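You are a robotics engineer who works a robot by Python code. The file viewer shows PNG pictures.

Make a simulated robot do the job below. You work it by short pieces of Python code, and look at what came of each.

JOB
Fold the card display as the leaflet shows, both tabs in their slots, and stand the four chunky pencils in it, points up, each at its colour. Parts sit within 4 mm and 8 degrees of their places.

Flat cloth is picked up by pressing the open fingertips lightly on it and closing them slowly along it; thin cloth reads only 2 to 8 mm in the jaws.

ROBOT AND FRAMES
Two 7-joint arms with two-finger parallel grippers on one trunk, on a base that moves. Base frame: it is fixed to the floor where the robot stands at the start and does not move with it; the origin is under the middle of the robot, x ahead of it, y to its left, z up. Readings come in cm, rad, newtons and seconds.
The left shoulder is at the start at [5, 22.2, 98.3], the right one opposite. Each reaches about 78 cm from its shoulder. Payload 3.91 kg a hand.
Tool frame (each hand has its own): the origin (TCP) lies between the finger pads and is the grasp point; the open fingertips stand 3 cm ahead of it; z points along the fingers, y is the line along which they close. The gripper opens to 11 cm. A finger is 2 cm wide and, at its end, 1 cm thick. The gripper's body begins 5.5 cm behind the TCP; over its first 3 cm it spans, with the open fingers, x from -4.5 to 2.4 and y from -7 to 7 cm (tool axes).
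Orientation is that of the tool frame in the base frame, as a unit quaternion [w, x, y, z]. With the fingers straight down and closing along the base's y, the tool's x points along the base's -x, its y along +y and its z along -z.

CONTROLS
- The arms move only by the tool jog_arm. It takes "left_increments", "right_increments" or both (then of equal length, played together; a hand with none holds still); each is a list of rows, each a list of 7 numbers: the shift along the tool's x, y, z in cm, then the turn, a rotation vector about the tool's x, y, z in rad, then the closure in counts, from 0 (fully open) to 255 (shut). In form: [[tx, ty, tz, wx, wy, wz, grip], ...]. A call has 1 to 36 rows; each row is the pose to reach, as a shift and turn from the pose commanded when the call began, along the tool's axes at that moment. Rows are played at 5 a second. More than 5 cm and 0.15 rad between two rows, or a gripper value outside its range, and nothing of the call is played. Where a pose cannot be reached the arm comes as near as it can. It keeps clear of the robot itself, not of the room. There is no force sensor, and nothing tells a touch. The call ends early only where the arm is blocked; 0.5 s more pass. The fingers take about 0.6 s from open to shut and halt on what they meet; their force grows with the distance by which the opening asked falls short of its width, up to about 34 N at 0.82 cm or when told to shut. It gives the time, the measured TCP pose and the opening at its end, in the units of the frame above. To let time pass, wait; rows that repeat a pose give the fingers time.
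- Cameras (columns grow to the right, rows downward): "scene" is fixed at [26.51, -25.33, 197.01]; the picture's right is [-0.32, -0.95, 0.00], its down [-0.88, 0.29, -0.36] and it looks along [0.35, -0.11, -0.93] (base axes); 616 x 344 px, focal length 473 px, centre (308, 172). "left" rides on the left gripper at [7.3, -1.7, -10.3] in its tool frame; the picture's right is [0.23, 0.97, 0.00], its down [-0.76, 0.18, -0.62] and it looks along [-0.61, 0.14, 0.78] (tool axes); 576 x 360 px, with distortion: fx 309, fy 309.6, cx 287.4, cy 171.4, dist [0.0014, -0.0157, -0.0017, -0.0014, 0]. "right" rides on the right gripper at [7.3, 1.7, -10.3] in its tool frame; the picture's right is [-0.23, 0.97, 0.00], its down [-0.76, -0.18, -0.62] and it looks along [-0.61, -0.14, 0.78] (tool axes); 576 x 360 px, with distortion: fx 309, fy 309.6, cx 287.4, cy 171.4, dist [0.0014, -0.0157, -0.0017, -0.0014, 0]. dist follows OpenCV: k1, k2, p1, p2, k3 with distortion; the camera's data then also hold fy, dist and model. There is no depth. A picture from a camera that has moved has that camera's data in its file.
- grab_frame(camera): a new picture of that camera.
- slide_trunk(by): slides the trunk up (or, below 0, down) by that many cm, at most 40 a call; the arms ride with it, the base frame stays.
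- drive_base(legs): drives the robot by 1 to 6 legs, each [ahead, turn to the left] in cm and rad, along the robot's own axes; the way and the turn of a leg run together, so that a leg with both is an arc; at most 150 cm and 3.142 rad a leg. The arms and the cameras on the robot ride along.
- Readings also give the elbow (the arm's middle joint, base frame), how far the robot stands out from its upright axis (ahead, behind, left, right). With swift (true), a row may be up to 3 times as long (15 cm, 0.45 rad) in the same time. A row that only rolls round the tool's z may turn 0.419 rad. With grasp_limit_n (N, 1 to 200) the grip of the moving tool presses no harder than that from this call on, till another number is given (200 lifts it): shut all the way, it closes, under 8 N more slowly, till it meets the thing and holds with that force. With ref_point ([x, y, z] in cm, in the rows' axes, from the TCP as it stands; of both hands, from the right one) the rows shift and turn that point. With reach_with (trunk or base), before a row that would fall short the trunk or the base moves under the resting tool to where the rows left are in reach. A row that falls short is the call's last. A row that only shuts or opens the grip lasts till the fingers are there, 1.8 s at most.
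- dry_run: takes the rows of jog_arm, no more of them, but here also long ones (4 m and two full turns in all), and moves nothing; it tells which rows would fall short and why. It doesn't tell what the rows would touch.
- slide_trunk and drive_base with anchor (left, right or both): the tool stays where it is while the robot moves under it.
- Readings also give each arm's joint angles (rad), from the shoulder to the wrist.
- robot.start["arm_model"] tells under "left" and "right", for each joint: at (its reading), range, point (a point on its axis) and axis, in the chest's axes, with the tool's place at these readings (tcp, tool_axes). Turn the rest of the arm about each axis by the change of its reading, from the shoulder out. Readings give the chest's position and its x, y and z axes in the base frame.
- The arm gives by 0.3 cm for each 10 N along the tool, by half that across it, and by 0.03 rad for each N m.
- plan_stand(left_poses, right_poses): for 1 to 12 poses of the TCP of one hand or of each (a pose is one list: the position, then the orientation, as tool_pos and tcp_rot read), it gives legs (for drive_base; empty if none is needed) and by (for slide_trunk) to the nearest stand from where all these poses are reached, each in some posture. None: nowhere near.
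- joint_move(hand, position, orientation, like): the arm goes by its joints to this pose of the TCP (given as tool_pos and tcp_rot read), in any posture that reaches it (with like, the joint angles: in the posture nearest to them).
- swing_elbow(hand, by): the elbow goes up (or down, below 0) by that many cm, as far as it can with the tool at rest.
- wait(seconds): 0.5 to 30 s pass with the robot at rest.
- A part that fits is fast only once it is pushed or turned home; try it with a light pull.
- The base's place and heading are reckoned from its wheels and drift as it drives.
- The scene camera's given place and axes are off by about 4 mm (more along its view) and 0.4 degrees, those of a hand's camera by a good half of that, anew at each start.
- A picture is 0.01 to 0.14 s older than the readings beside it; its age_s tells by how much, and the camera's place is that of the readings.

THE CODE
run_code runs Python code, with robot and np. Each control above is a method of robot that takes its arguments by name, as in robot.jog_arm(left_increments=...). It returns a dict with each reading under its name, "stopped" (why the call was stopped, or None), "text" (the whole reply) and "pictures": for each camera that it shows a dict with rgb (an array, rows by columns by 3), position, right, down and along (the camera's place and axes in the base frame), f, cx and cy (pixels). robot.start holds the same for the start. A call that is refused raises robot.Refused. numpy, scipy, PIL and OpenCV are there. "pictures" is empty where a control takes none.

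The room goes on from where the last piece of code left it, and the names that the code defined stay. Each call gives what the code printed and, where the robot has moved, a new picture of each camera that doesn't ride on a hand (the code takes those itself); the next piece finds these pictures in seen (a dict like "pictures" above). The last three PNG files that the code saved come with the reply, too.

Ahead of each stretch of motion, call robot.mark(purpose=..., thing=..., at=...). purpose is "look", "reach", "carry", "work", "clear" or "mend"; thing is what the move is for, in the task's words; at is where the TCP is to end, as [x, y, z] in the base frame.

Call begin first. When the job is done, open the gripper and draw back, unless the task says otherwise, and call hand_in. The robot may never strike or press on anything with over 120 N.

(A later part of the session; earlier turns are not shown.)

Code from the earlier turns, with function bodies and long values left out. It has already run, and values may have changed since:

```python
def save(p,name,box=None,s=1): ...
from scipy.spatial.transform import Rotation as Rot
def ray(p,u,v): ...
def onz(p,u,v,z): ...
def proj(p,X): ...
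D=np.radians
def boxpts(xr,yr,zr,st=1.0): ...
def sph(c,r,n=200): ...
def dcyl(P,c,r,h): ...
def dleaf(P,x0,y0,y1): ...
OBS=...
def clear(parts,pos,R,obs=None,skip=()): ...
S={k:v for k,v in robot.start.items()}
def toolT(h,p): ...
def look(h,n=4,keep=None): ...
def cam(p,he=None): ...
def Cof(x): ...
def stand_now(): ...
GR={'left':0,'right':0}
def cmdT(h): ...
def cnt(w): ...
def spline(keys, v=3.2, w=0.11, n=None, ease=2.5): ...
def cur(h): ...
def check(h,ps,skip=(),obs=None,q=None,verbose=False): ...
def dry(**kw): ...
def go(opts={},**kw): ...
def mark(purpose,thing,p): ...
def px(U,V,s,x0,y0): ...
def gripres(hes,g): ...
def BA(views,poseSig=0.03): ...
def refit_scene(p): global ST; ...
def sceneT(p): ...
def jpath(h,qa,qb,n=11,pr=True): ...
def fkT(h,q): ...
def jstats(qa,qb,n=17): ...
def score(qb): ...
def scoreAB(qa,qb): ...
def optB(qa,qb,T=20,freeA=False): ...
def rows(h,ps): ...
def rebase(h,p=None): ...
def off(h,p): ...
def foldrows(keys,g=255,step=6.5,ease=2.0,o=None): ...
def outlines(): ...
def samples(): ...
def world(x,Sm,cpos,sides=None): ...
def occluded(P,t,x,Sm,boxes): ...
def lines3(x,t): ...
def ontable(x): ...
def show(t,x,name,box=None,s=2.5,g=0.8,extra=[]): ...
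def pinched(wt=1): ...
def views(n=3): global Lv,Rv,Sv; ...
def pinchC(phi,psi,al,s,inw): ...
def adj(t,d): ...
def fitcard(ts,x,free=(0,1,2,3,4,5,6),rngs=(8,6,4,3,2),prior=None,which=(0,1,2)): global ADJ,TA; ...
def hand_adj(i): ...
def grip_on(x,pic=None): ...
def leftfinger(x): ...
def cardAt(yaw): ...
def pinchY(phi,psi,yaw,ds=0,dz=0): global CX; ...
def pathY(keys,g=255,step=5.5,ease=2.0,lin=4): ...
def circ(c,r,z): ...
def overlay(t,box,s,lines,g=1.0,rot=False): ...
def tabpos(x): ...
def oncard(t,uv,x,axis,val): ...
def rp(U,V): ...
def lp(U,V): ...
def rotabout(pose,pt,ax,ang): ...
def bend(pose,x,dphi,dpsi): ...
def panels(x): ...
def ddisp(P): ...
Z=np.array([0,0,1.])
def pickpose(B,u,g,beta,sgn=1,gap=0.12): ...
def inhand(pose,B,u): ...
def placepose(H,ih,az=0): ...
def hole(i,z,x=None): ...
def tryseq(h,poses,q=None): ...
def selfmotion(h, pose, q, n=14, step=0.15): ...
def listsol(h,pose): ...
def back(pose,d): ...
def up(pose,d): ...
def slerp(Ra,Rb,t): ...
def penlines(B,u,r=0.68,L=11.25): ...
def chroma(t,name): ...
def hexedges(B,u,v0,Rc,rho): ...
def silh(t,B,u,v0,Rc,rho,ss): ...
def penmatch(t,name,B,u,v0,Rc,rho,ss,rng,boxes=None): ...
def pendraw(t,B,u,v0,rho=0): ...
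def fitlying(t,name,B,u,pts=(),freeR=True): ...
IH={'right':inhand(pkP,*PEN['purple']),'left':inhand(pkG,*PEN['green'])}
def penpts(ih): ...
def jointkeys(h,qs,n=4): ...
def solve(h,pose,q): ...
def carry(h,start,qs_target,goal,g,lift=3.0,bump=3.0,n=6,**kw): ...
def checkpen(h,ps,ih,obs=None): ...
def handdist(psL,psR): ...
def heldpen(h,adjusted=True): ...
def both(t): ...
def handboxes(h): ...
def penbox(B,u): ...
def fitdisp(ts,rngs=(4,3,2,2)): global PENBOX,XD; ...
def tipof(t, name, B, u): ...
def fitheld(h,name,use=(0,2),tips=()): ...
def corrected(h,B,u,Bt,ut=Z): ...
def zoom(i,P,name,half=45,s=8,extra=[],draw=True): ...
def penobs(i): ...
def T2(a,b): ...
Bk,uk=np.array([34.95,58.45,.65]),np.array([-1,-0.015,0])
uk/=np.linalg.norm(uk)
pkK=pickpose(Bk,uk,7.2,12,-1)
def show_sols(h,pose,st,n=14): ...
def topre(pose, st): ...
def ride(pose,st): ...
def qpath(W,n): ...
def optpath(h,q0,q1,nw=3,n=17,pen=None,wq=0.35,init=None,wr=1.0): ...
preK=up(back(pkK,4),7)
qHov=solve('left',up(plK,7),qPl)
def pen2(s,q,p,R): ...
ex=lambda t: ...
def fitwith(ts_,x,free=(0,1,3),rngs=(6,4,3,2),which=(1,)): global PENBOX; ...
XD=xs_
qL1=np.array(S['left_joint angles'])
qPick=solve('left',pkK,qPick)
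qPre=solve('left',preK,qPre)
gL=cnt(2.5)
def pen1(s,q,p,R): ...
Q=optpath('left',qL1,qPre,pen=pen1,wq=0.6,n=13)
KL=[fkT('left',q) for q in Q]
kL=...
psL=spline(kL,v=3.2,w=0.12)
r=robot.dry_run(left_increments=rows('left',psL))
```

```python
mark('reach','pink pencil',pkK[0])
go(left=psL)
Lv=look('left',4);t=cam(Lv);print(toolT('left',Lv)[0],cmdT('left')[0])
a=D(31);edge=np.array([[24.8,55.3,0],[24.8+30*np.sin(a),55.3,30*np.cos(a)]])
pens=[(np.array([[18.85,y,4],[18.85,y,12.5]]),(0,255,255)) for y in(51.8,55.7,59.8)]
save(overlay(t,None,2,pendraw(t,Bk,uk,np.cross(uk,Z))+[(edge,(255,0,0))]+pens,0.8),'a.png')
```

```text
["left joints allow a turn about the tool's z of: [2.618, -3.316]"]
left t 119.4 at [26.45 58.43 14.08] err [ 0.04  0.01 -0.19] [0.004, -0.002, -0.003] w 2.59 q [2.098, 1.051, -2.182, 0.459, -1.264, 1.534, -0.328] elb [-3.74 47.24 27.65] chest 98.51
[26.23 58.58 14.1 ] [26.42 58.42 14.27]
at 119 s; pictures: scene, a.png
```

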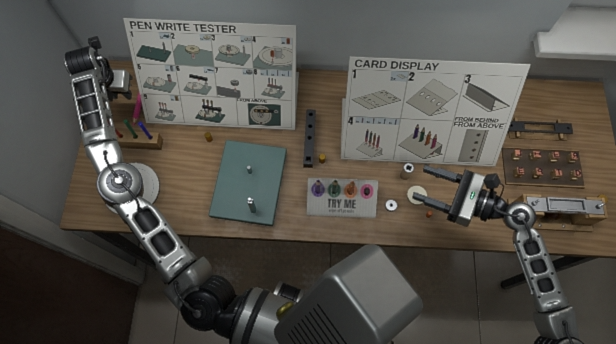

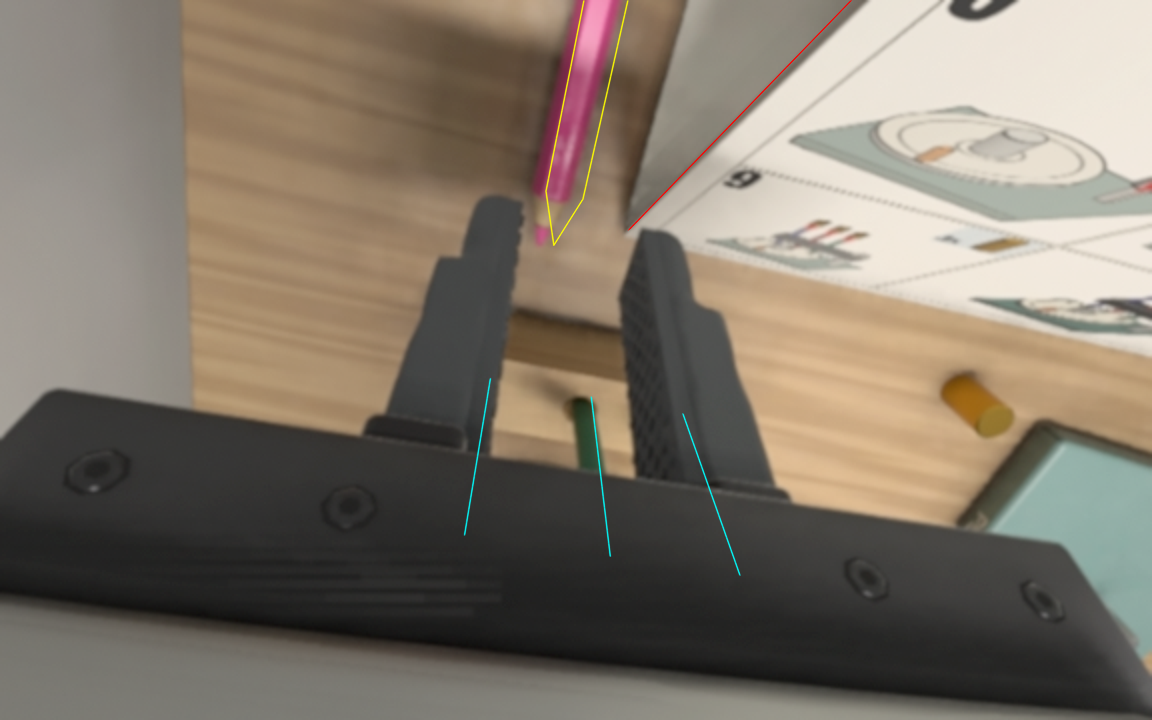

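```python
Bk2,uk2=fitlying(t,'pink',Bk+np.array([0,.6,0]),uk,[('tip',px(539.5,243,2,0,0))],freeR=False)
print(Bk2,uk2,Bk2+11.3*uk2)
print('leaf corner',onz(t,*px(626,233,2,0,0),0.1),'base edge',onz(t,*px(684,2,2,0,0),0.1))
o_,d_=ray(t,*px(846,2,2,0,0));nrm=np.array([-np.cos(a),0,np.sin(a)]);c_=onz(t,*px(626,233,2,0,0),0.1);s_=((c_-o_)@nrm)/(d_@nrm);print('front edge',o_+s_*d_)
print('pen foot',onz(t,*px(583,405,2,0,0),4.2))
save(overlay(t,(230,0,440,150),5,pendraw(t,Bk2,uk2,np.cross(uk2,Z))+[(edge,(255,0,0))],0.8),'a.png')
# finger thickness from own camera
p,R=toolT('left',Lv)
def ontool(U,V,xt=1.0):
    o_,d_=ray(t,*px(U,V,2,0,0));o2=R.T@(o_-p);d2=R.T@d_;return o2+d2*(xt-o2[0])/d2[0]
for uv in [(522,205),(474,205),(461,257),(438,259),(420,330),(388,413),(682,245),(693,303),(722,315),(775,485)]:print(uv,ontool(*uv))
print(S['left_grip_width'])
```

```text
pink [34.911, 58.623, -3.166, 0.751, 11.3] [19, 18] 0.29
[34.91 58.62  0.65] [-1.    0.02  0.  ] [23.61 58.9   0.65]
leaf corner [24.67 55.4   0.1 ] base edge [33.32 55.63  0.1 ]
front edge [32.85 55.46 13.72]
pen foot [18.53 55.98  4.2 ]
(522, 205) [ 1.   -1.41  2.81]
(474, 205) [ 1.   -2.41  2.34]
(461, 257) [ 1.   -2.37  0.2 ]
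(438, 259) [ 1.   -2.76 -0.02]
(420, 330) [ 1.   -2.67 -2.13]
(388, 413) [ 1.   -2.73 -3.97]
(682, 245) [1.   2.28 2.51]
(693, 303) [1.   2.19 0.19]
(722, 315) [ 1.    2.76 -0.03]
(775, 485) [ 1.    2.77 -4.17]
2.59
at 119 s; pictures: a.png
```

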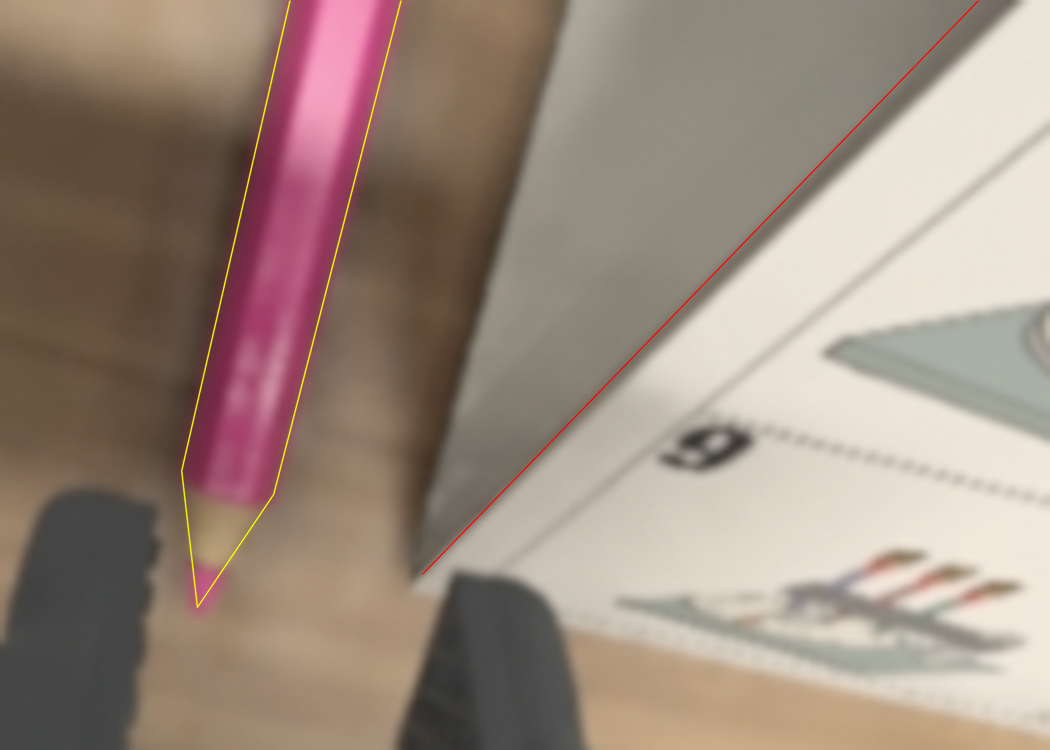

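```python
def handparts(h,w=0.3):
    sg=1 if h=='right' else -1;f=[]
    for s in(1,-1):
        f.append(boxpts((-1,1),tuple(sorted((s*w/2,s*(w/2+1)))),(0,3),0.4)); f.append(boxpts((-1,1),tuple(sorted((s*w/2,s*(w/2+1.5)))),(-4,0),0.5)); f.append(boxpts((-1.2,1.2),tuple(sorted((s*w/2,s*(w/2+1.8)))),(-7,-4),0.5))
    return {'fing':np.concatenate(f),'body':np.r_[boxpts((-2.5,2.5),(-5.8,5.8),(-11,-5.5),0.7),boxpts((-4.5,-2.5),(-2.5,2.5),(-11,-5.5)),boxpts((-1,1),(5.8,7.5),(-11,-8))],
      'cam':np.r_[sph((8.1,sg*1.9,-11.3),2.1,120),boxpts((2.5,7),(sg*1.2-1,sg*1.2+1),(-13,-11.3))],
      'wrist':np.r_[sph((0,0,-19),5.8,300),sph((0,0,-14),4.2,150)]}
OBS['leafL']=lambda P:dleaf(P,24.75,13.1,55.5)
OBS['pens']=lambda P:np.minimum.reduce([dcyl(P,(18.65,y),0.5,12.5) for y in(52.0,55.95,60.0)])
pkK=pickpose(Bk2,uk2,7.35,12.5,-1);pkK=(pkK[0]+np.array([0,0.08,0]),pkK[1]);ob=[o for o in OBS if o!='table']
print(pkK[0],[clear({n:X},*pkK,obs=ob) for n,X in handparts('left',2.5).items()])
oLn=toolT('left',Lv)[0]-cmdT('left')[0];print(oLn)
tg=(pkK[0]-oLn,pkK[1]);mid=(back(tg,4)[0],tg[1])
ps=spline([cur('left'),(*mid,gL),(*tg,gL)],v=1.8)
print([clear(handparts('left',2.55),p+oLn,R,obs=ob) for p,R,g in ps]);check('left',ps)
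go(left=ps)
Lv=look('left',4);t=cam(Lv);print(toolT('left',Lv)[0],pkK[0])
save(overlay(t,None,2,pendraw(t,Bk2,uk2,np.cross(uk2,Z))+[(edge,(255,0,0))],0.8),'a.png')
```

```text
[26.98 58.9   3.26] [(0.6, 'fing', 'leafL'), (1.2, 'body', 'pens'), (3.3, 'cam', 'leafL'), (2.4, 'wrist', 'pens')]
[-0.19  0.16 -0.17]
[(2.9, 'fing', 'leafL'), (2.4, 'fing', 'leafL'), (1.8, 'fing', 'leafL'), (1.2, 'fing', 'leafL'), (1.1, 'fing', 'leafL'), (1.1, 'fing', 'leafL'), (0.6, 'fing', 'leafL'), (0.6, 'fing', 'leafL'), (0.6, 'fing', 'leafL')]
left 9 rows; hand (0.3, 'fing', 'table') @ 8 arm (np.float64(9.5), 'pens', 24) ikerr 0.00 marg 0.41 q [ 1.69  1.15 -1.76  0.54 -1.41  1.37 -0.34]
["left joints allow a turn about the tool's z of: [2.618, -3.316]"]
left t 121.7 at [27.08 58.6   3.44] err [-0.09 -0.13  0.01] [0.0, 0.002, 0.003] w 2.59 q [1.847, 1.133, -2.135, 0.569, -1.176, 1.299, -0.335] elb [-4.19 48.29 23.47] chest 98.51
[27.01 58.58  3.51] [26.98 58.9   3.26]
at 122 s; pictures: scene, a.png
```

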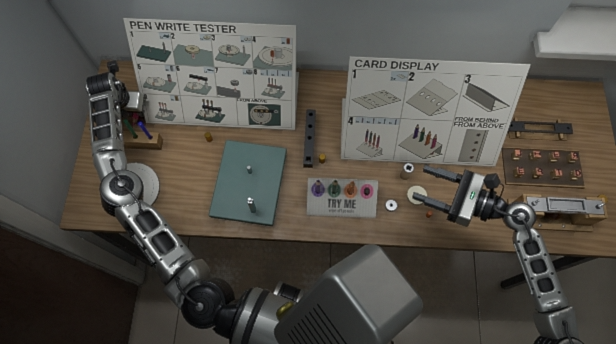

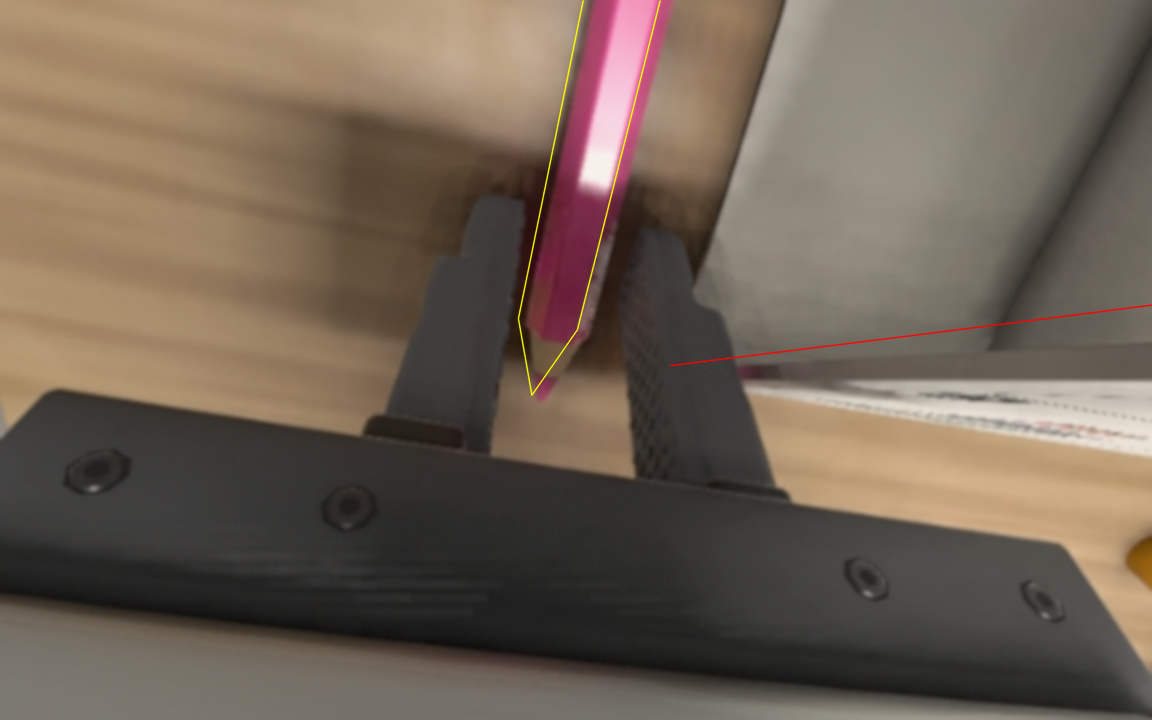

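```python
B3,u3=fitlying(t,'pink',Bk2+np.array([0,-.2,0]),uk2,[('tip',px(541,400,2,0,0))],freeR=True)
B3,u3=fitlying(t,'pink',B3,u3,[('tip',px(541,400,2,0,0))],freeR=False)
print(inhand(toolT('left',Lv),B3,u3))
p,R=cmdT('left');p2=p+np.array([-0.08,0.0,-0.23])
go(dict(grasp_limit_n=20),left=[(p2,R,gL),(p2,R,255)])
Lv=look('left',4);t=cam(Lv);print(toolT('left',Lv)[0])
save(overlay(t,None,2,pendraw(t,B3,u3,np.cross(u3,Z)),0.8),'a.png')
```

```text
pink [34.863, 58.364, 3.104, 0.788, 11.366] [12, 17] 0.38
pink [34.739, 58.303, 3.084, 0.75, 11.3] [18, 16] 0.59
(array([6.95, 0.12, 4.44]), array([-0.98, -0.04, -0.21]))
["left joints allow a turn about the tool's z of: [2.618, -3.316]"]
left t 122.6 at [27.1  58.63  3.04] err [ 0.01 -0.1  -0.16] [0.0, 0.002, 0.003] w 1.44 q [1.845, 1.14, -2.135, 0.581, -1.178, 1.29, -0.33] elb [-4.07 48.48 23.27] chest 98.51
[27.03 58.61  3.23]
at 123 s; pictures: scene, a.png
```

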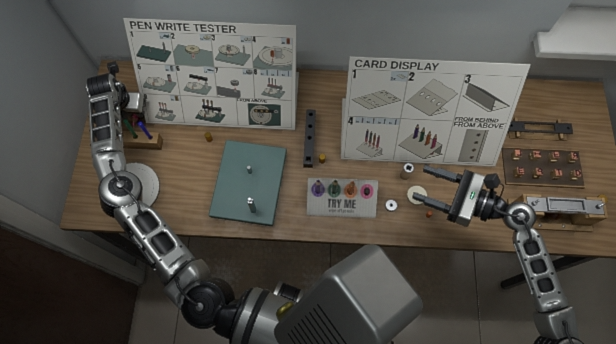

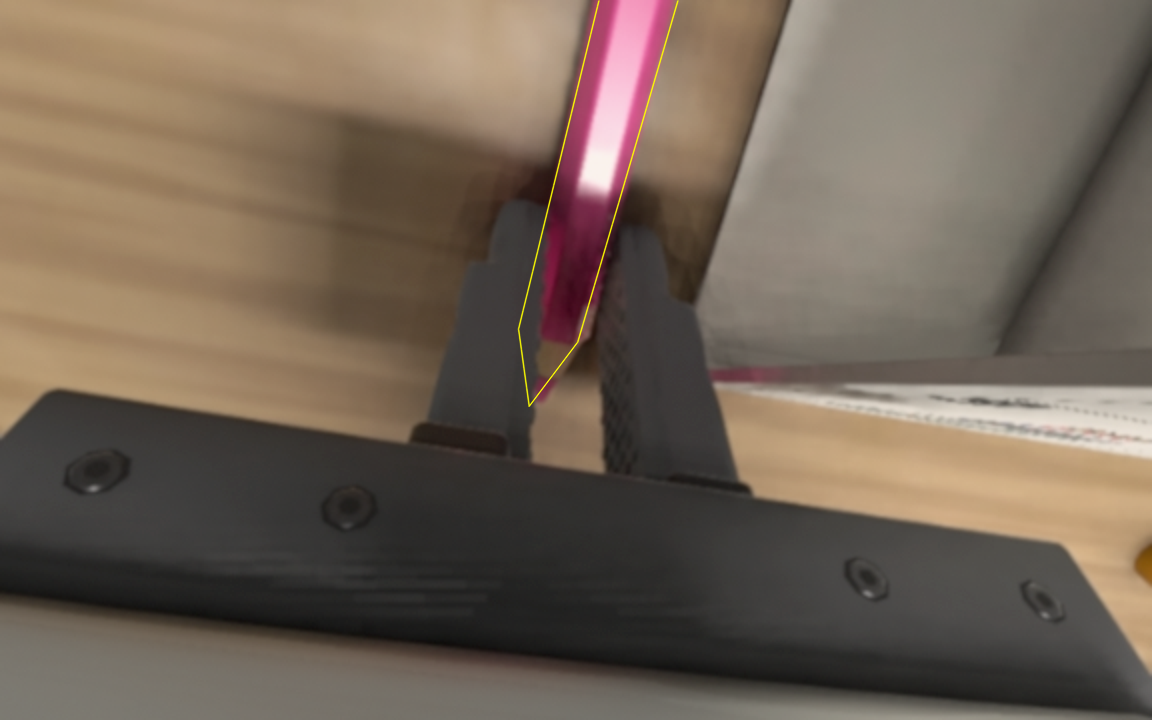

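```python
B4,u4=fitlying(t,'pink',B3+np.array([0,.15,0]),np.array([-1,0.02,0]),[('tip',px(540.5,400,2,0,0))],freeR=False)
pt=toolT('left',Lv);pt=(pt[0]-Z*0.05,pt[1]);e,ut=inhand(pt,B4,u4);print(e,ut)
e[1]=0;ut[1]=0;ut/=np.linalg.norm(ut);IH['left']=ihK=(e,ut)
OBS['leafL']=lambda P:dleaf(P,24.3,13.1,55.5)
sd=stand_now();qL2=np.array(S['left_joint angles'])
c0=cmdT('left');k1=(c0[0]+np.array([-0.55,0.1,4.5]),c0[1]);k2=(c0[0]+np.array([-1.7,0.0,10.5]),c0[1])
qA=solve('left',k2,qL2);print(qA)
AZ=-14
hovK=placepose(hole(3,6.0)-np.array([-0.04,-0.08,-0.12]),ihK,AZ);abv=placepose(hole(3,11.0)+np.array([0.3,-0.1,0]),ihK,AZ-2)
qB=solve('left',abv,qHov);print(qB,solve('left',hovK,qB),solve('left',placepose(hole(3,0),ihK,AZ),qB))
PP=penpts(ihK)[::3]
def pen2(s,q,p,R):
    X=PP@R.T+p;dl=OBS['leafL'](X).min();dp=min(OBS[o](X).min() for o in('purple','green','orange'));cam_=p+R@np.array([8.1,-1.9,-11.3])
    return [max(0,min(4.5,2.3+s*15)-dl)*4,max(0,min(4.0,2.6+(1-s)*15)-dp)*4,max(0,np.interp(s,[0,.15,.8,1],[13,20,20,13])-p[2])*1.5,max(0,np.interp(s,[0,.8,1],[19,19,10])-cam_[2])]
Q2=optpath('left',qA,qB,pen=pen2,wq=0.6,n=15)
K2=[fkT('left',q) for q in Q2]
kL=[(*c0,255),(*k1,255),(*k2,255)]+[(*k,255) for k in K2[1:-1]]+[(*abv,255),(*hovK,255)]
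psL=spline(kL,v=3.4,w=0.125);check('left',psL,verbose=True)
print([(clear({'pen':penpts(ihK)},p,R)[::2]) for p,R,g in psL]);print(handdist(psL,[cur('right')]*len(psL)))
r=robot.dry_run(left_increments=rows('left',psL[-36:]));print(r['text'])
```

```text
pink [34.993, 58.442, 3.119, 0.752, 11.3] [12, 11] 0.61
[7.24 0.01 4.18] [-0.98 -0.   -0.21]
[ 2.07  1.15 -1.97  0.58 -1.44  1.56 -0.31]
[ 2.36  0.03 -2.03  2.19 -2.28  1.59 -0.84] [ 2.27 -0.08 -2.12  2.18 -2.32  1.65 -0.7 ] [ 2.12 -0.19 -2.24  2.13 -2.41  1.71 -0.57]
[27.03 58.76  3.87] (0.7, 'fing', 'table') (np.float64(10.1), 'pens', 25) [ 1.83  1.14 -2.06  0.55 -1.23  1.32 -0.34]
[26.8  58.82  5.88] (1.5, 'body', 'pens') (np.float64(11.8), 'pens', 24) [ 1.86  1.15 -2.    0.56 -1.3   1.38 -0.33]
[26.31 58.83  9.23] (1.9, 'body', 'pens') (np.float64(14.7), 'pens', 24) [ 1.94  1.15 -1.96  0.57 -1.38  1.46 -0.32]
[25.7  58.77 12.55] (3.1, 'fing', 'leafL') (np.float64(17.1), 'wall', 27) [ 2.02  1.15 -1.92  0.58 -1.46  1.55 -0.31]
[24.57 58.32 15.68] (5.1, 'fing', 'leafL') (np.float64(17.4), 'wall', 27) [ 2.11  1.18 -1.88  0.66 -1.53  1.62 -0.32]
[23.26 57.31 17.85] (4.3, 'fing', 'pens') (np.float64(18.0), 'wall', 27) [ 2.18  1.25 -1.84  0.8  -1.58  1.68 -0.36]
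[21.78 56.19 19.98] (4.9, 'fing', 'pens') (np.float64(18.1), 'wall', 11) [ 2.24  1.31 -1.79  0.93 -1.62  1.74 -0.41]
[20.16 54.96 21.92] (6.4, 'fing', 'pens') (np.float64(16.9), 'wall', 11) [ 2.29  1.36 -1.74  1.07 -1.65  1.8  -0.45]
[18.73 53.54 23.54] (7.8, 'fing', 'pens') (np.float64(16.1), 'wall', 11) [ 2.31  1.41 -1.68  1.2  -1.68  1.84 -0.49]
[17.53 51.96 24.85] (9.1, 'fing', 'pens') (np.float64(15.6), 'wall', 11) [ 2.32  1.44 -1.63  1.34 -1.71  1.87 -0.51]
[16.87 50.13 25.83] (10.2, 'fing', 'pens') (np.float64(15.5), 'wall', 11) [ 2.31  1.45 -1.6   1.45 -1.73  1.88 -0.54]
[16.49 48.07 26.53] (11.3, 'fing', 'pens') (np.float64(15.5), 'wall', 11) [ 2.3   1.45 -1.57  1.55 -1.76  1.89 -0.56]
[16.56 45.7  26.59] (12.1, 'fing', 'pens') (np.float64(15.7), 'wall', 11) [ 2.27  1.44 -1.56  1.65 -1.79  1.87 -0.56]
[16.92 43.03 26.54] (13.3, 'fing', 'pens') (np.float64(16.3), 'wall', 11) [ 2.24  1.4  -1.56  1.73 -1.82  1.86 -0.57]
[17.36 40.11 26.22] (14.8, 'fing', 'pens') (np.float64(17.2), 'wall', 11) [ 2.22  1.36 -1.57  1.8  -1.85  1.84 -0.58]
[17.82 36.98 25.37] (15.0, 'fing', 'leafL') (np.float64(18.3), 'wall', 11) [ 2.19  1.31 -1.59  1.86 -1.88  1.82 -0.58]
[17.94 33.79 24.45] (14.4, 'fing', 'leafL') (np.float64(19.5), 'wall', 11) [ 2.16  1.25 -1.61  1.92 -1.91  1.81 -0.58]
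[18.   30.58 23.48] (13.9, 'fing', 'leafL') (np.float64(21.1), 'wall', 11) [ 2.14  1.19 -1.64  1.97 -1.93  1.79 -0.58]
[17.83 27.53 22.84] (13.7, 'fing', 'leafL') (np.float64(22.8), 'wall', 11) [ 2.13  1.12 -1.67  2.01 -1.96  1.78 -0.59]
[17.26 24.65 22.4 ] (12.7, 'body', 'post') (np.float64(22.8), 'post', 22) [ 2.14  1.05 -1.69  2.06 -1.99  1.77 -0.6 ]
[16.61 21.95 22.4 ] (12.0, 'body', 'post') (np.float64(22.2), 'post', 22) [ 2.15  0.98 -1.72  2.09 -2.01  1.77 -0.61]
[15.83 19.43 22.5 ] (11.7, 'body', 'post') (np.float64(21.8), 'post', 22) [ 2.17  0.91 -1.75  2.13 -2.04  1.78 -0.63]
[15.   17.01 22.72] (11.7, 'body', 'post') (np.float64(21.7), 'post', 22) [ 2.19  0.84 -1.79  2.16 -2.07  1.78 -0.64]
[14.13 14.68 23.08] (11.2, 'cam', 'purple') (np.float64(21.8), 'post', 22) [ 2.22  0.76 -1.82  2.18 -2.09  1.78 -0.66]
[13.23 12.32 23.26] (10.8, 'cam', 'green') (np.float64(21.9), 'post', 22) [ 2.24  0.68 -1.85  2.2  -2.12  1.77 -0.68]
[12.3   9.93 23.36] (10.2, 'cam', 'green') (np.float64(22.2), 'post', 22) [ 2.27  0.6  -1.88  2.21 -2.14  1.76 -0.7 ]
[11.32  7.46 23.27] (10.0, 'cam', 'green') (np.float64(22.3), 'purple', 27) [ 2.29  0.51 -1.91  2.21 -2.17  1.74 -0.72]
[10.27  4.94 22.87] (9.8, 'body', 'purple') (np.float64(22.2), 'purple', 27) [ 2.3   0.43 -1.94  2.22 -2.19  1.72 -0.75]
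[ 9.08  2.37 22.31] (9.3, 'body', 'purple') (np.float64(22.2), 'green', 27) [ 2.31  0.34 -1.96  2.21 -2.21  1.7  -0.78]
[ 7.75 -0.19 21.48] (8.9, 'body', 'purple') (np.float64(22.2), 'green', 27) [ 2.32  0.25 -1.98  2.21 -2.24  1.67 -0.8 ]
[ 6.24 -2.7  20.68] (8.0, 'fing', 'orange') (np.float64(22.5), 'green', 27) [ 2.32  0.17 -1.99  2.2  -2.26  1.65 -0.84]
[ 4.58 -5.15 19.77] (7.4, 'fing', 'orange') (np.float64(23.1), 'orange', 27) [ 2.33  0.08 -1.99  2.19 -2.29  1.62 -0.87]
[ 3.83 -5.75 16.79] (5.0, 'fing', 'orange') (np.float64(22.1), 'green', 25) [ 2.28  0.   -2.05  2.19 -2.32  1.65 -0.81]
[ 3.77 -5.7  14.76] (3.4, 'fing', 'orange') (np.float64(20.3), 'table', 27) [ 2.25 -0.05 -2.09  2.18 -2.33  1.67 -0.74]
[ 3.76 -5.67 14.09] (3.1, 'fing', 'orange') (np.float64(19.7), 'table', 27) [ 2.24 -0.07 -2.1   2.18 -2.33  1.67 -0.72]
left 35 rows; hand (0.7, 'fing', 'table') @ 0 arm (np.float64(10.1), 'pens', 25) ikerr 0.00 marg 0.12 q [ 2.24 -0.07 -2.1   2.18 -2.33  1.67 -0.72]
[(0.7, 'table'), (2.6, 'leafL'), (2.5, 'leafL'), (2.4, 'leafL'), (1.5, 'leafL'), (1.6, 'leafL'), (4.0, 'leafL'), (6.1, 'pens'), (7.9, 'pens'), (9.2, 'pens'), (10.3, 'pens'), (11.3, 'pens'), (12.0, 'pens'), (12.9, 'leafL'), (12.5, 'leafL'), (11.8, 'leafL'), (11.4, 'leafL'), (11.1, 'leafL'), (11.1, 'leafL'), (11.5, 'leafL'), (12.1, 'leafL'), (12.9, 'leafL'), (12.5, 'purple'), (10.9, 'purple'), (9.6, 'purple'), (8.5, 'purple'), (7.7, 'purple'), (6.4, 'green'), (5.3, 'green'), (3.6, 'orange'), (2.3, 'orange'), (3.0, 'orange'), (2.7, 'orange'), (1.6, 'display'), (1.1, 'display')]
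7.81802668593792
every row is in reach
at 123 s; pictures: scene
```

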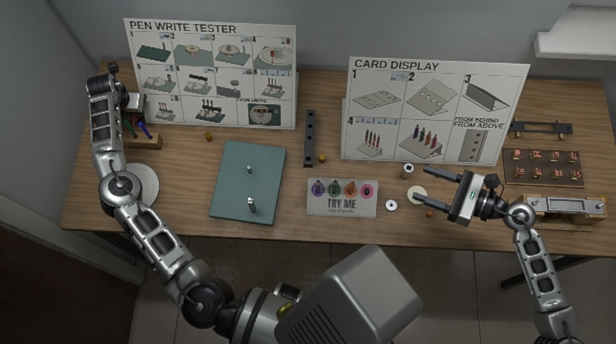

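```python
from scipy.spatial.transform import Slerp
Kf=[k2]+[k for k in K2[1:-1] if k[0][1]<49]+[abv];ys=np.array([-k[0][1] for k in Kf]);SL=Slerp(ys,Rot.from_matrix([k[1] for k in Kf]))
Rof=lambda y:SL(np.clip(-y,ys[0],ys[-1])).as_matrix()
way=[(26.55,58.9,7.7),(25.4,59.0,13.5),(23.7,58.4,18),(21.8,54.3,21),(20.3,47,22.2),(19.1,39,22.5),(17.8,31,22.6),(16.1,23,22.8),(13.7,14.5,23.1),(10.8,6.5,23.2),(7.5,-0.5,22.5),(4.7,-5.2,20.4)]
kL=[(*c0,255)]+[(np.array(w),Rof(w[1]),255) for w in way]+[(hovK[0]+np.array([0.05,-0.05,2.8]),hovK[1],255),(*hovK,255)]
psL=spline(kL,v=3.4,w=0.125,ease=3);check('left',psL)
print([(clear({'pen':penpts(ihK)},p,R)[::2]) for p,R,g in psL]);print([(clear(handparts('left',1.5),p,R)) for p,R,g in psL[:8]]);print(handdist(psL,[cur('right')]*len(psL)))
r=robot.dry_run(left_increments=rows('left',psL[-36:]));print(r['text'])
```

```text
left 37 rows; hand (0.6, 'fing', 'table') @ 0 arm (np.float64(10.0), 'pens', 25) ikerr 0.00 marg 0.21 q [ 2.25 -0.07 -2.11  2.18 -2.33  1.67 -0.71]
[(0.6, 'table'), (2.2, 'table'), (2.6, 'leafL'), (2.6, 'leafL'), (2.5, 'leafL'), (2.2, 'leafL'), (2.8, 'leafL'), (3.8, 'leafL'), (4.6, 'leafL'), (5.3, 'leafL'), (6.0, 'leafL'), (6.4, 'pens'), (6.9, 'pens'), (7.6, 'pens'), (8.4, 'leafL'), (8.9, 'leafL'), (9.5, 'leafL'), (10.1, 'leafL'), (10.7, 'leafL'), (11.4, 'leafL'), (12.2, 'leafL'), (12.9, 'leafL'), (13.5, 'leafL'), (12.7, 'purple'), (11.1, 'purple'), (9.6, 'purple'), (8.5, 'purple'), (7.7, 'purple'), (6.8, 'green'), (5.8, 'green'), (4.8, 'orange'), (3.6, 'orange'), (3.2, 'orange'), (3.1, 'orange'), (2.6, 'orange'), (1.5, 'display'), (1.1, 'display')]
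[(0.6, 'fing', 'table'), (1.1, 'fing', 'leafL'), (1.6, 'fing', 'leafL'), (2.2, 'fing', 'leafL'), (4.2, 'fing', 'leafL'), (4.8, 'fing', 'pens'), (5.0, 'fing', 'pens'), (5.5, 'fing', 'pens')]
7.721765540122559
every row is in reach
at 123 s; pictures: scene
```

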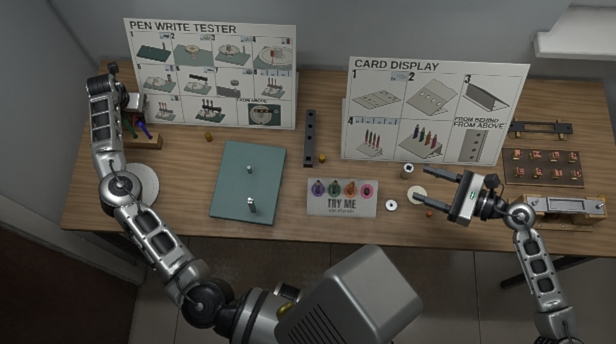

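```python
psL=spline(kL,n=36,ease=3)
endK=placepose(hole(3,0),ihK,AZ)
mark('carry','pink pencil',endK[0])
go(dict(grasp_limit_n=20),left=psL)
ts=views(4);fitdisp(ts,rngs=(5,4,3,2))
p,R=hand_adj(0);E0=p+R@ihK[0];U0=R@ihK[1];print('by grasp',E0,U0.round(4).tolist(),hole(3,0))
save(overlay(TA[0],None,2,[(l,(255,0,0)) for l in lines3(XD,TA[0])]+pendraw(TA[0],E0,U0,R[:,1]),0.8,rot=True),'a.png')
save(overlay(TA[2],None,2,[],0.8),'b.png')
zoom(2,hole(3,7),'c.png',55,7,pendraw(TA[2],E0,U0,R[:,1]))
```

```text
["left joints allow a turn about the tool's z of: [1.92, -4.189]"]
left t 130.2 at [ 3.68 -5.51 13.87] err [-0.09  0.16 -0.22] [-0.003, -0.003, -0.003] w 1.44 q [2.288, -0.098, -2.133, 2.185, -2.309, 1.641, -0.668] elb [-4.5  16.16 38.81] chest 98.51
off L [-0.08  0.2  -0.08] R [-0.01  0.03  0.18]
card xyz [ 0.29 -0.16 -0.02] yaw 0.23 pitch -0.15 roll 0.00 phi 35.6 psi 53.4 [[0, 0, 0], [0, 15, 0], [0, 22, 0]] res 0.10
adj [[-0.0, -0.0, 0.0, -0.0, 0.0, 0.0], [0.0, 0.007, 0.004, 0.0, -0.0, 0.0], [-0.002, -0.026, -0.025, -0.003, -0.0, 0.001]]
by grasp [ 6.16 -6.12  6.05] [-0.0031, 0.0035, 1.0] [ 6.13 -6.41  0.  ]
at 130 s; pictures: scene, a.png, b.png, c.png
```

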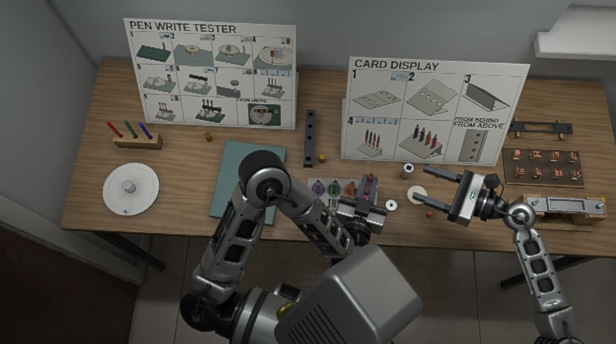

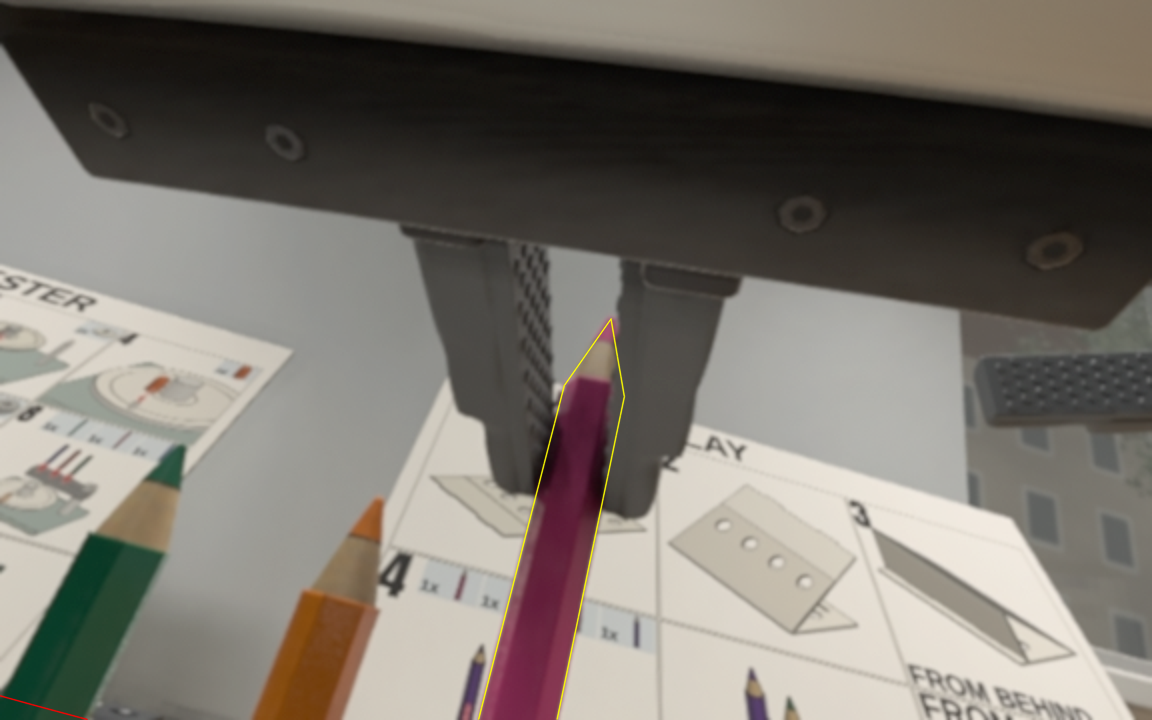

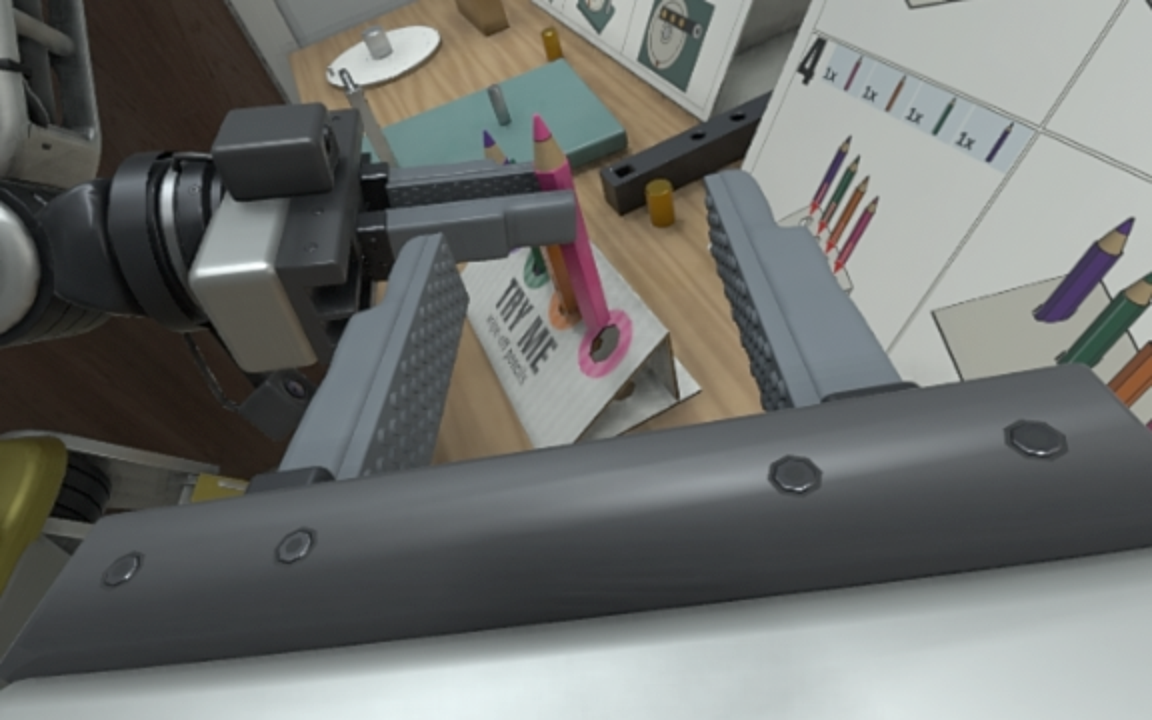

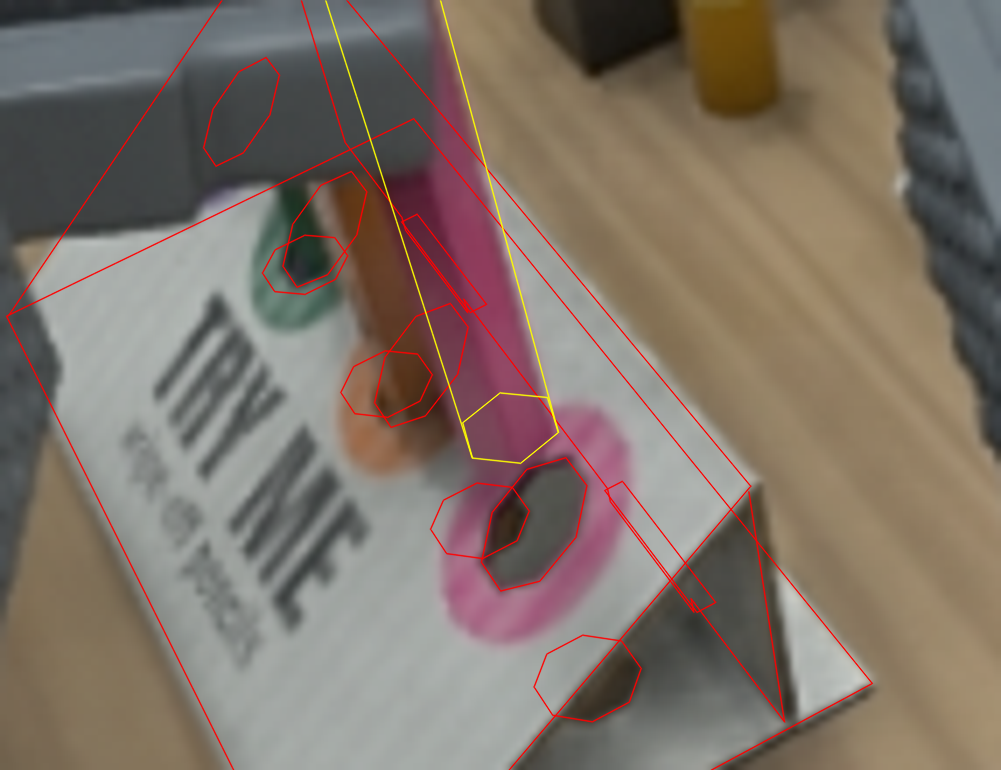

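```python
ex=[l for i in (1,2) for l in pendraw(TA[0],hole(i,0),Z,np.array([0,1.,0]))]
save(overlay(TA[0],(250,0,576,220),3.5,ex+pendraw(TA[0],E0,U0,R[:,1])+[(l,(255,0,0)) for l in lines3(XD,TA[0])],0.8,rot=True),'a.png')
zoom(2,hole(3,5.5),'b.png',26,14,draw=False)
zoom(2,hole(3,5.5),'c.png',26,14,pendraw(TA[2],E0,U0,R[:,1]))
print(tipof(TA[2],'pink',E0,U0),proj(TA[2],E0+11.35*U0))
```

```text
[267.56  57.39] [[268.08  55.44]]
at 130 s; pictures: a.png, b.png, c.png
```

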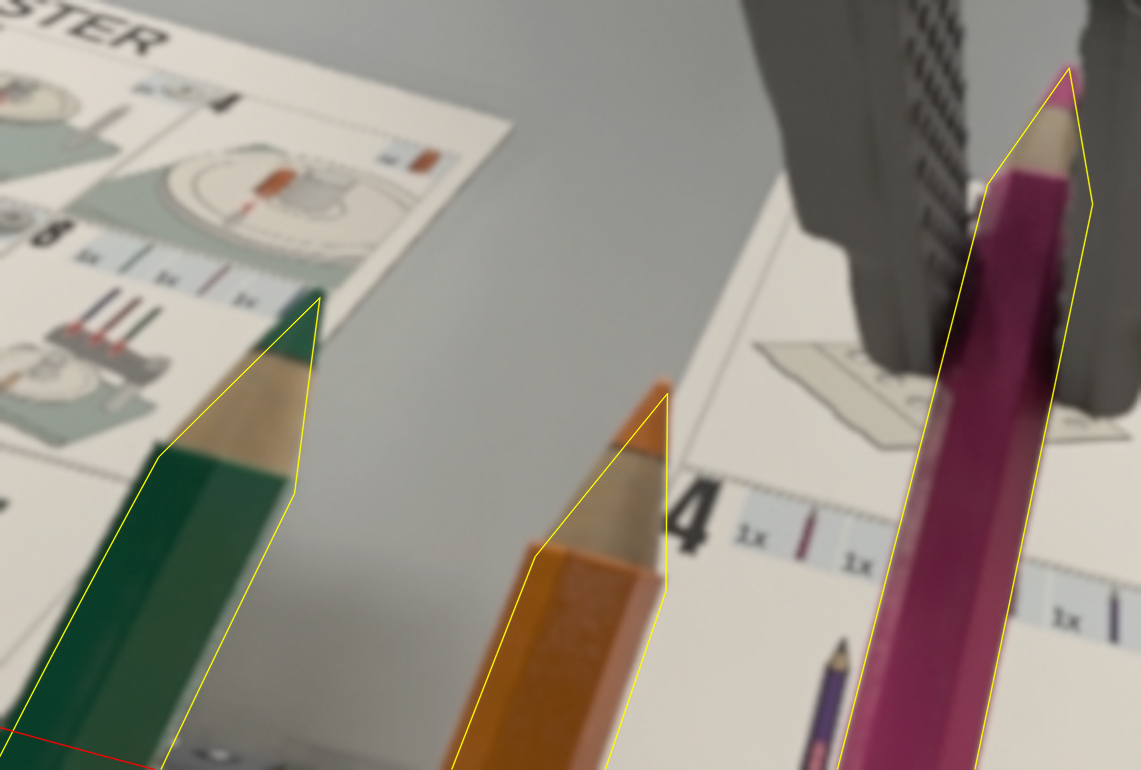

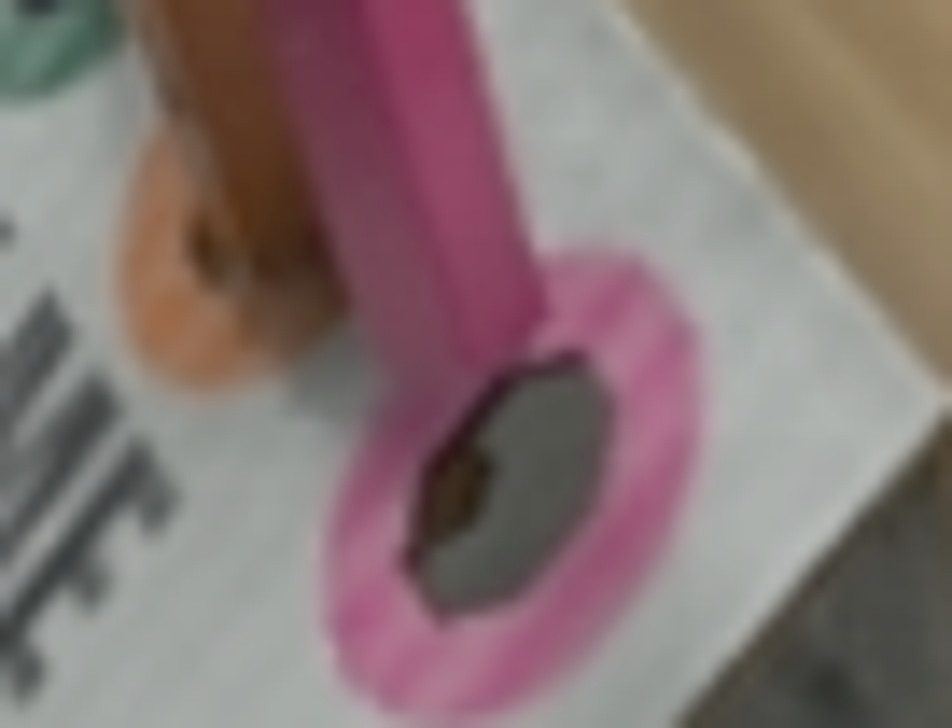

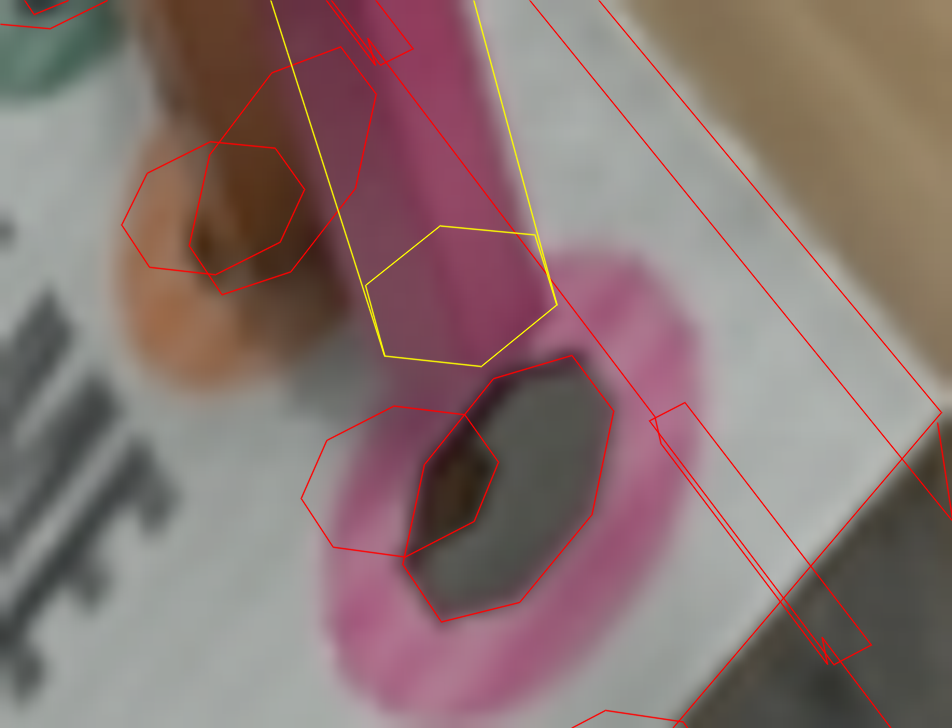

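```python
ts0=ts
B=np.array([6.05,-6.2,6.0]);u=U0
tgt=np.array([6.13,-6.41,4.5])
g1=corrected('left',B,u,tgt);mid=corrected('left',B,u,tgt+Z*1.05)
go(dict(grasp_limit_n=20),left=spline([cur('left'),(*mid,255),(*g1,255)],n=8))
ts=views(4);fitdisp(ts,rngs=(4,3,2))
p,R=hand_adj(0);E0=p+R@ihK[0];U0=R@ihK[1];print('by grasp',E0,U0.round(4).tolist(),hole(3,0))
ex=[l for i in (1,2) for l in pendraw(TA[0],hole(i,0),Z,np.array([0,1.,0]))]
save(overlay(TA[0],(250,0,576,220),3.5,ex+pendraw(TA[0],E0,U0,R[:,1])+[(l,(255,0,0)) for l in lines3(XD,TA[0])],0.8,rot=True),'a.png')
box=(275,140,335,200)
save(np.concatenate([overlay(ts0[2],box,10,[],0.8),overlay(ts[2],box,10,[],0.8)],1),'b.png')
zoom(2,hole(3,4.8),'c.png',26,14,pendraw(TA[2],tgt,Z,R[:,1]))
```

```text
["left joints allow a turn about the tool's z of: [1.396, -4.189]"]
left t 132.1 at [ 3.62 -5.79 12.49] err [-0.25  0.12 -0.11] [0.002, -0.005, -0.003] w 1.44 q [2.253, -0.129, -2.161, 2.164, -2.328, 1.646, -0.648] elb [-4.35 15.19 38.25] chest 98.51
off L [-0.02  0.09 -0.01] R [-0.01  0.02  0.18]
card xyz [ 0.44 -0.09 -0.02] yaw -0.19 pitch -0.15 roll 0.00 phi 35.6 psi 53.4 [[0, 0, 0], [0, 7, 0], [0, 18, 0]] res 0.11
adj [[0.0, 0.0, 0.0, -0.0, 0.0, -0.0], [-0.004, 0.005, -0.001, 0.0, 0.0, 0.0], [0.015, -0.019, -0.014, -0.002, -0.0, -0.001]]
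by grasp [ 6.31 -6.4   4.61] [-0.0003, -0.0051, 1.0] [ 6.24 -6.39  0.  ]
at 132 s; pictures: scene, a.png, b.png, c.png
```

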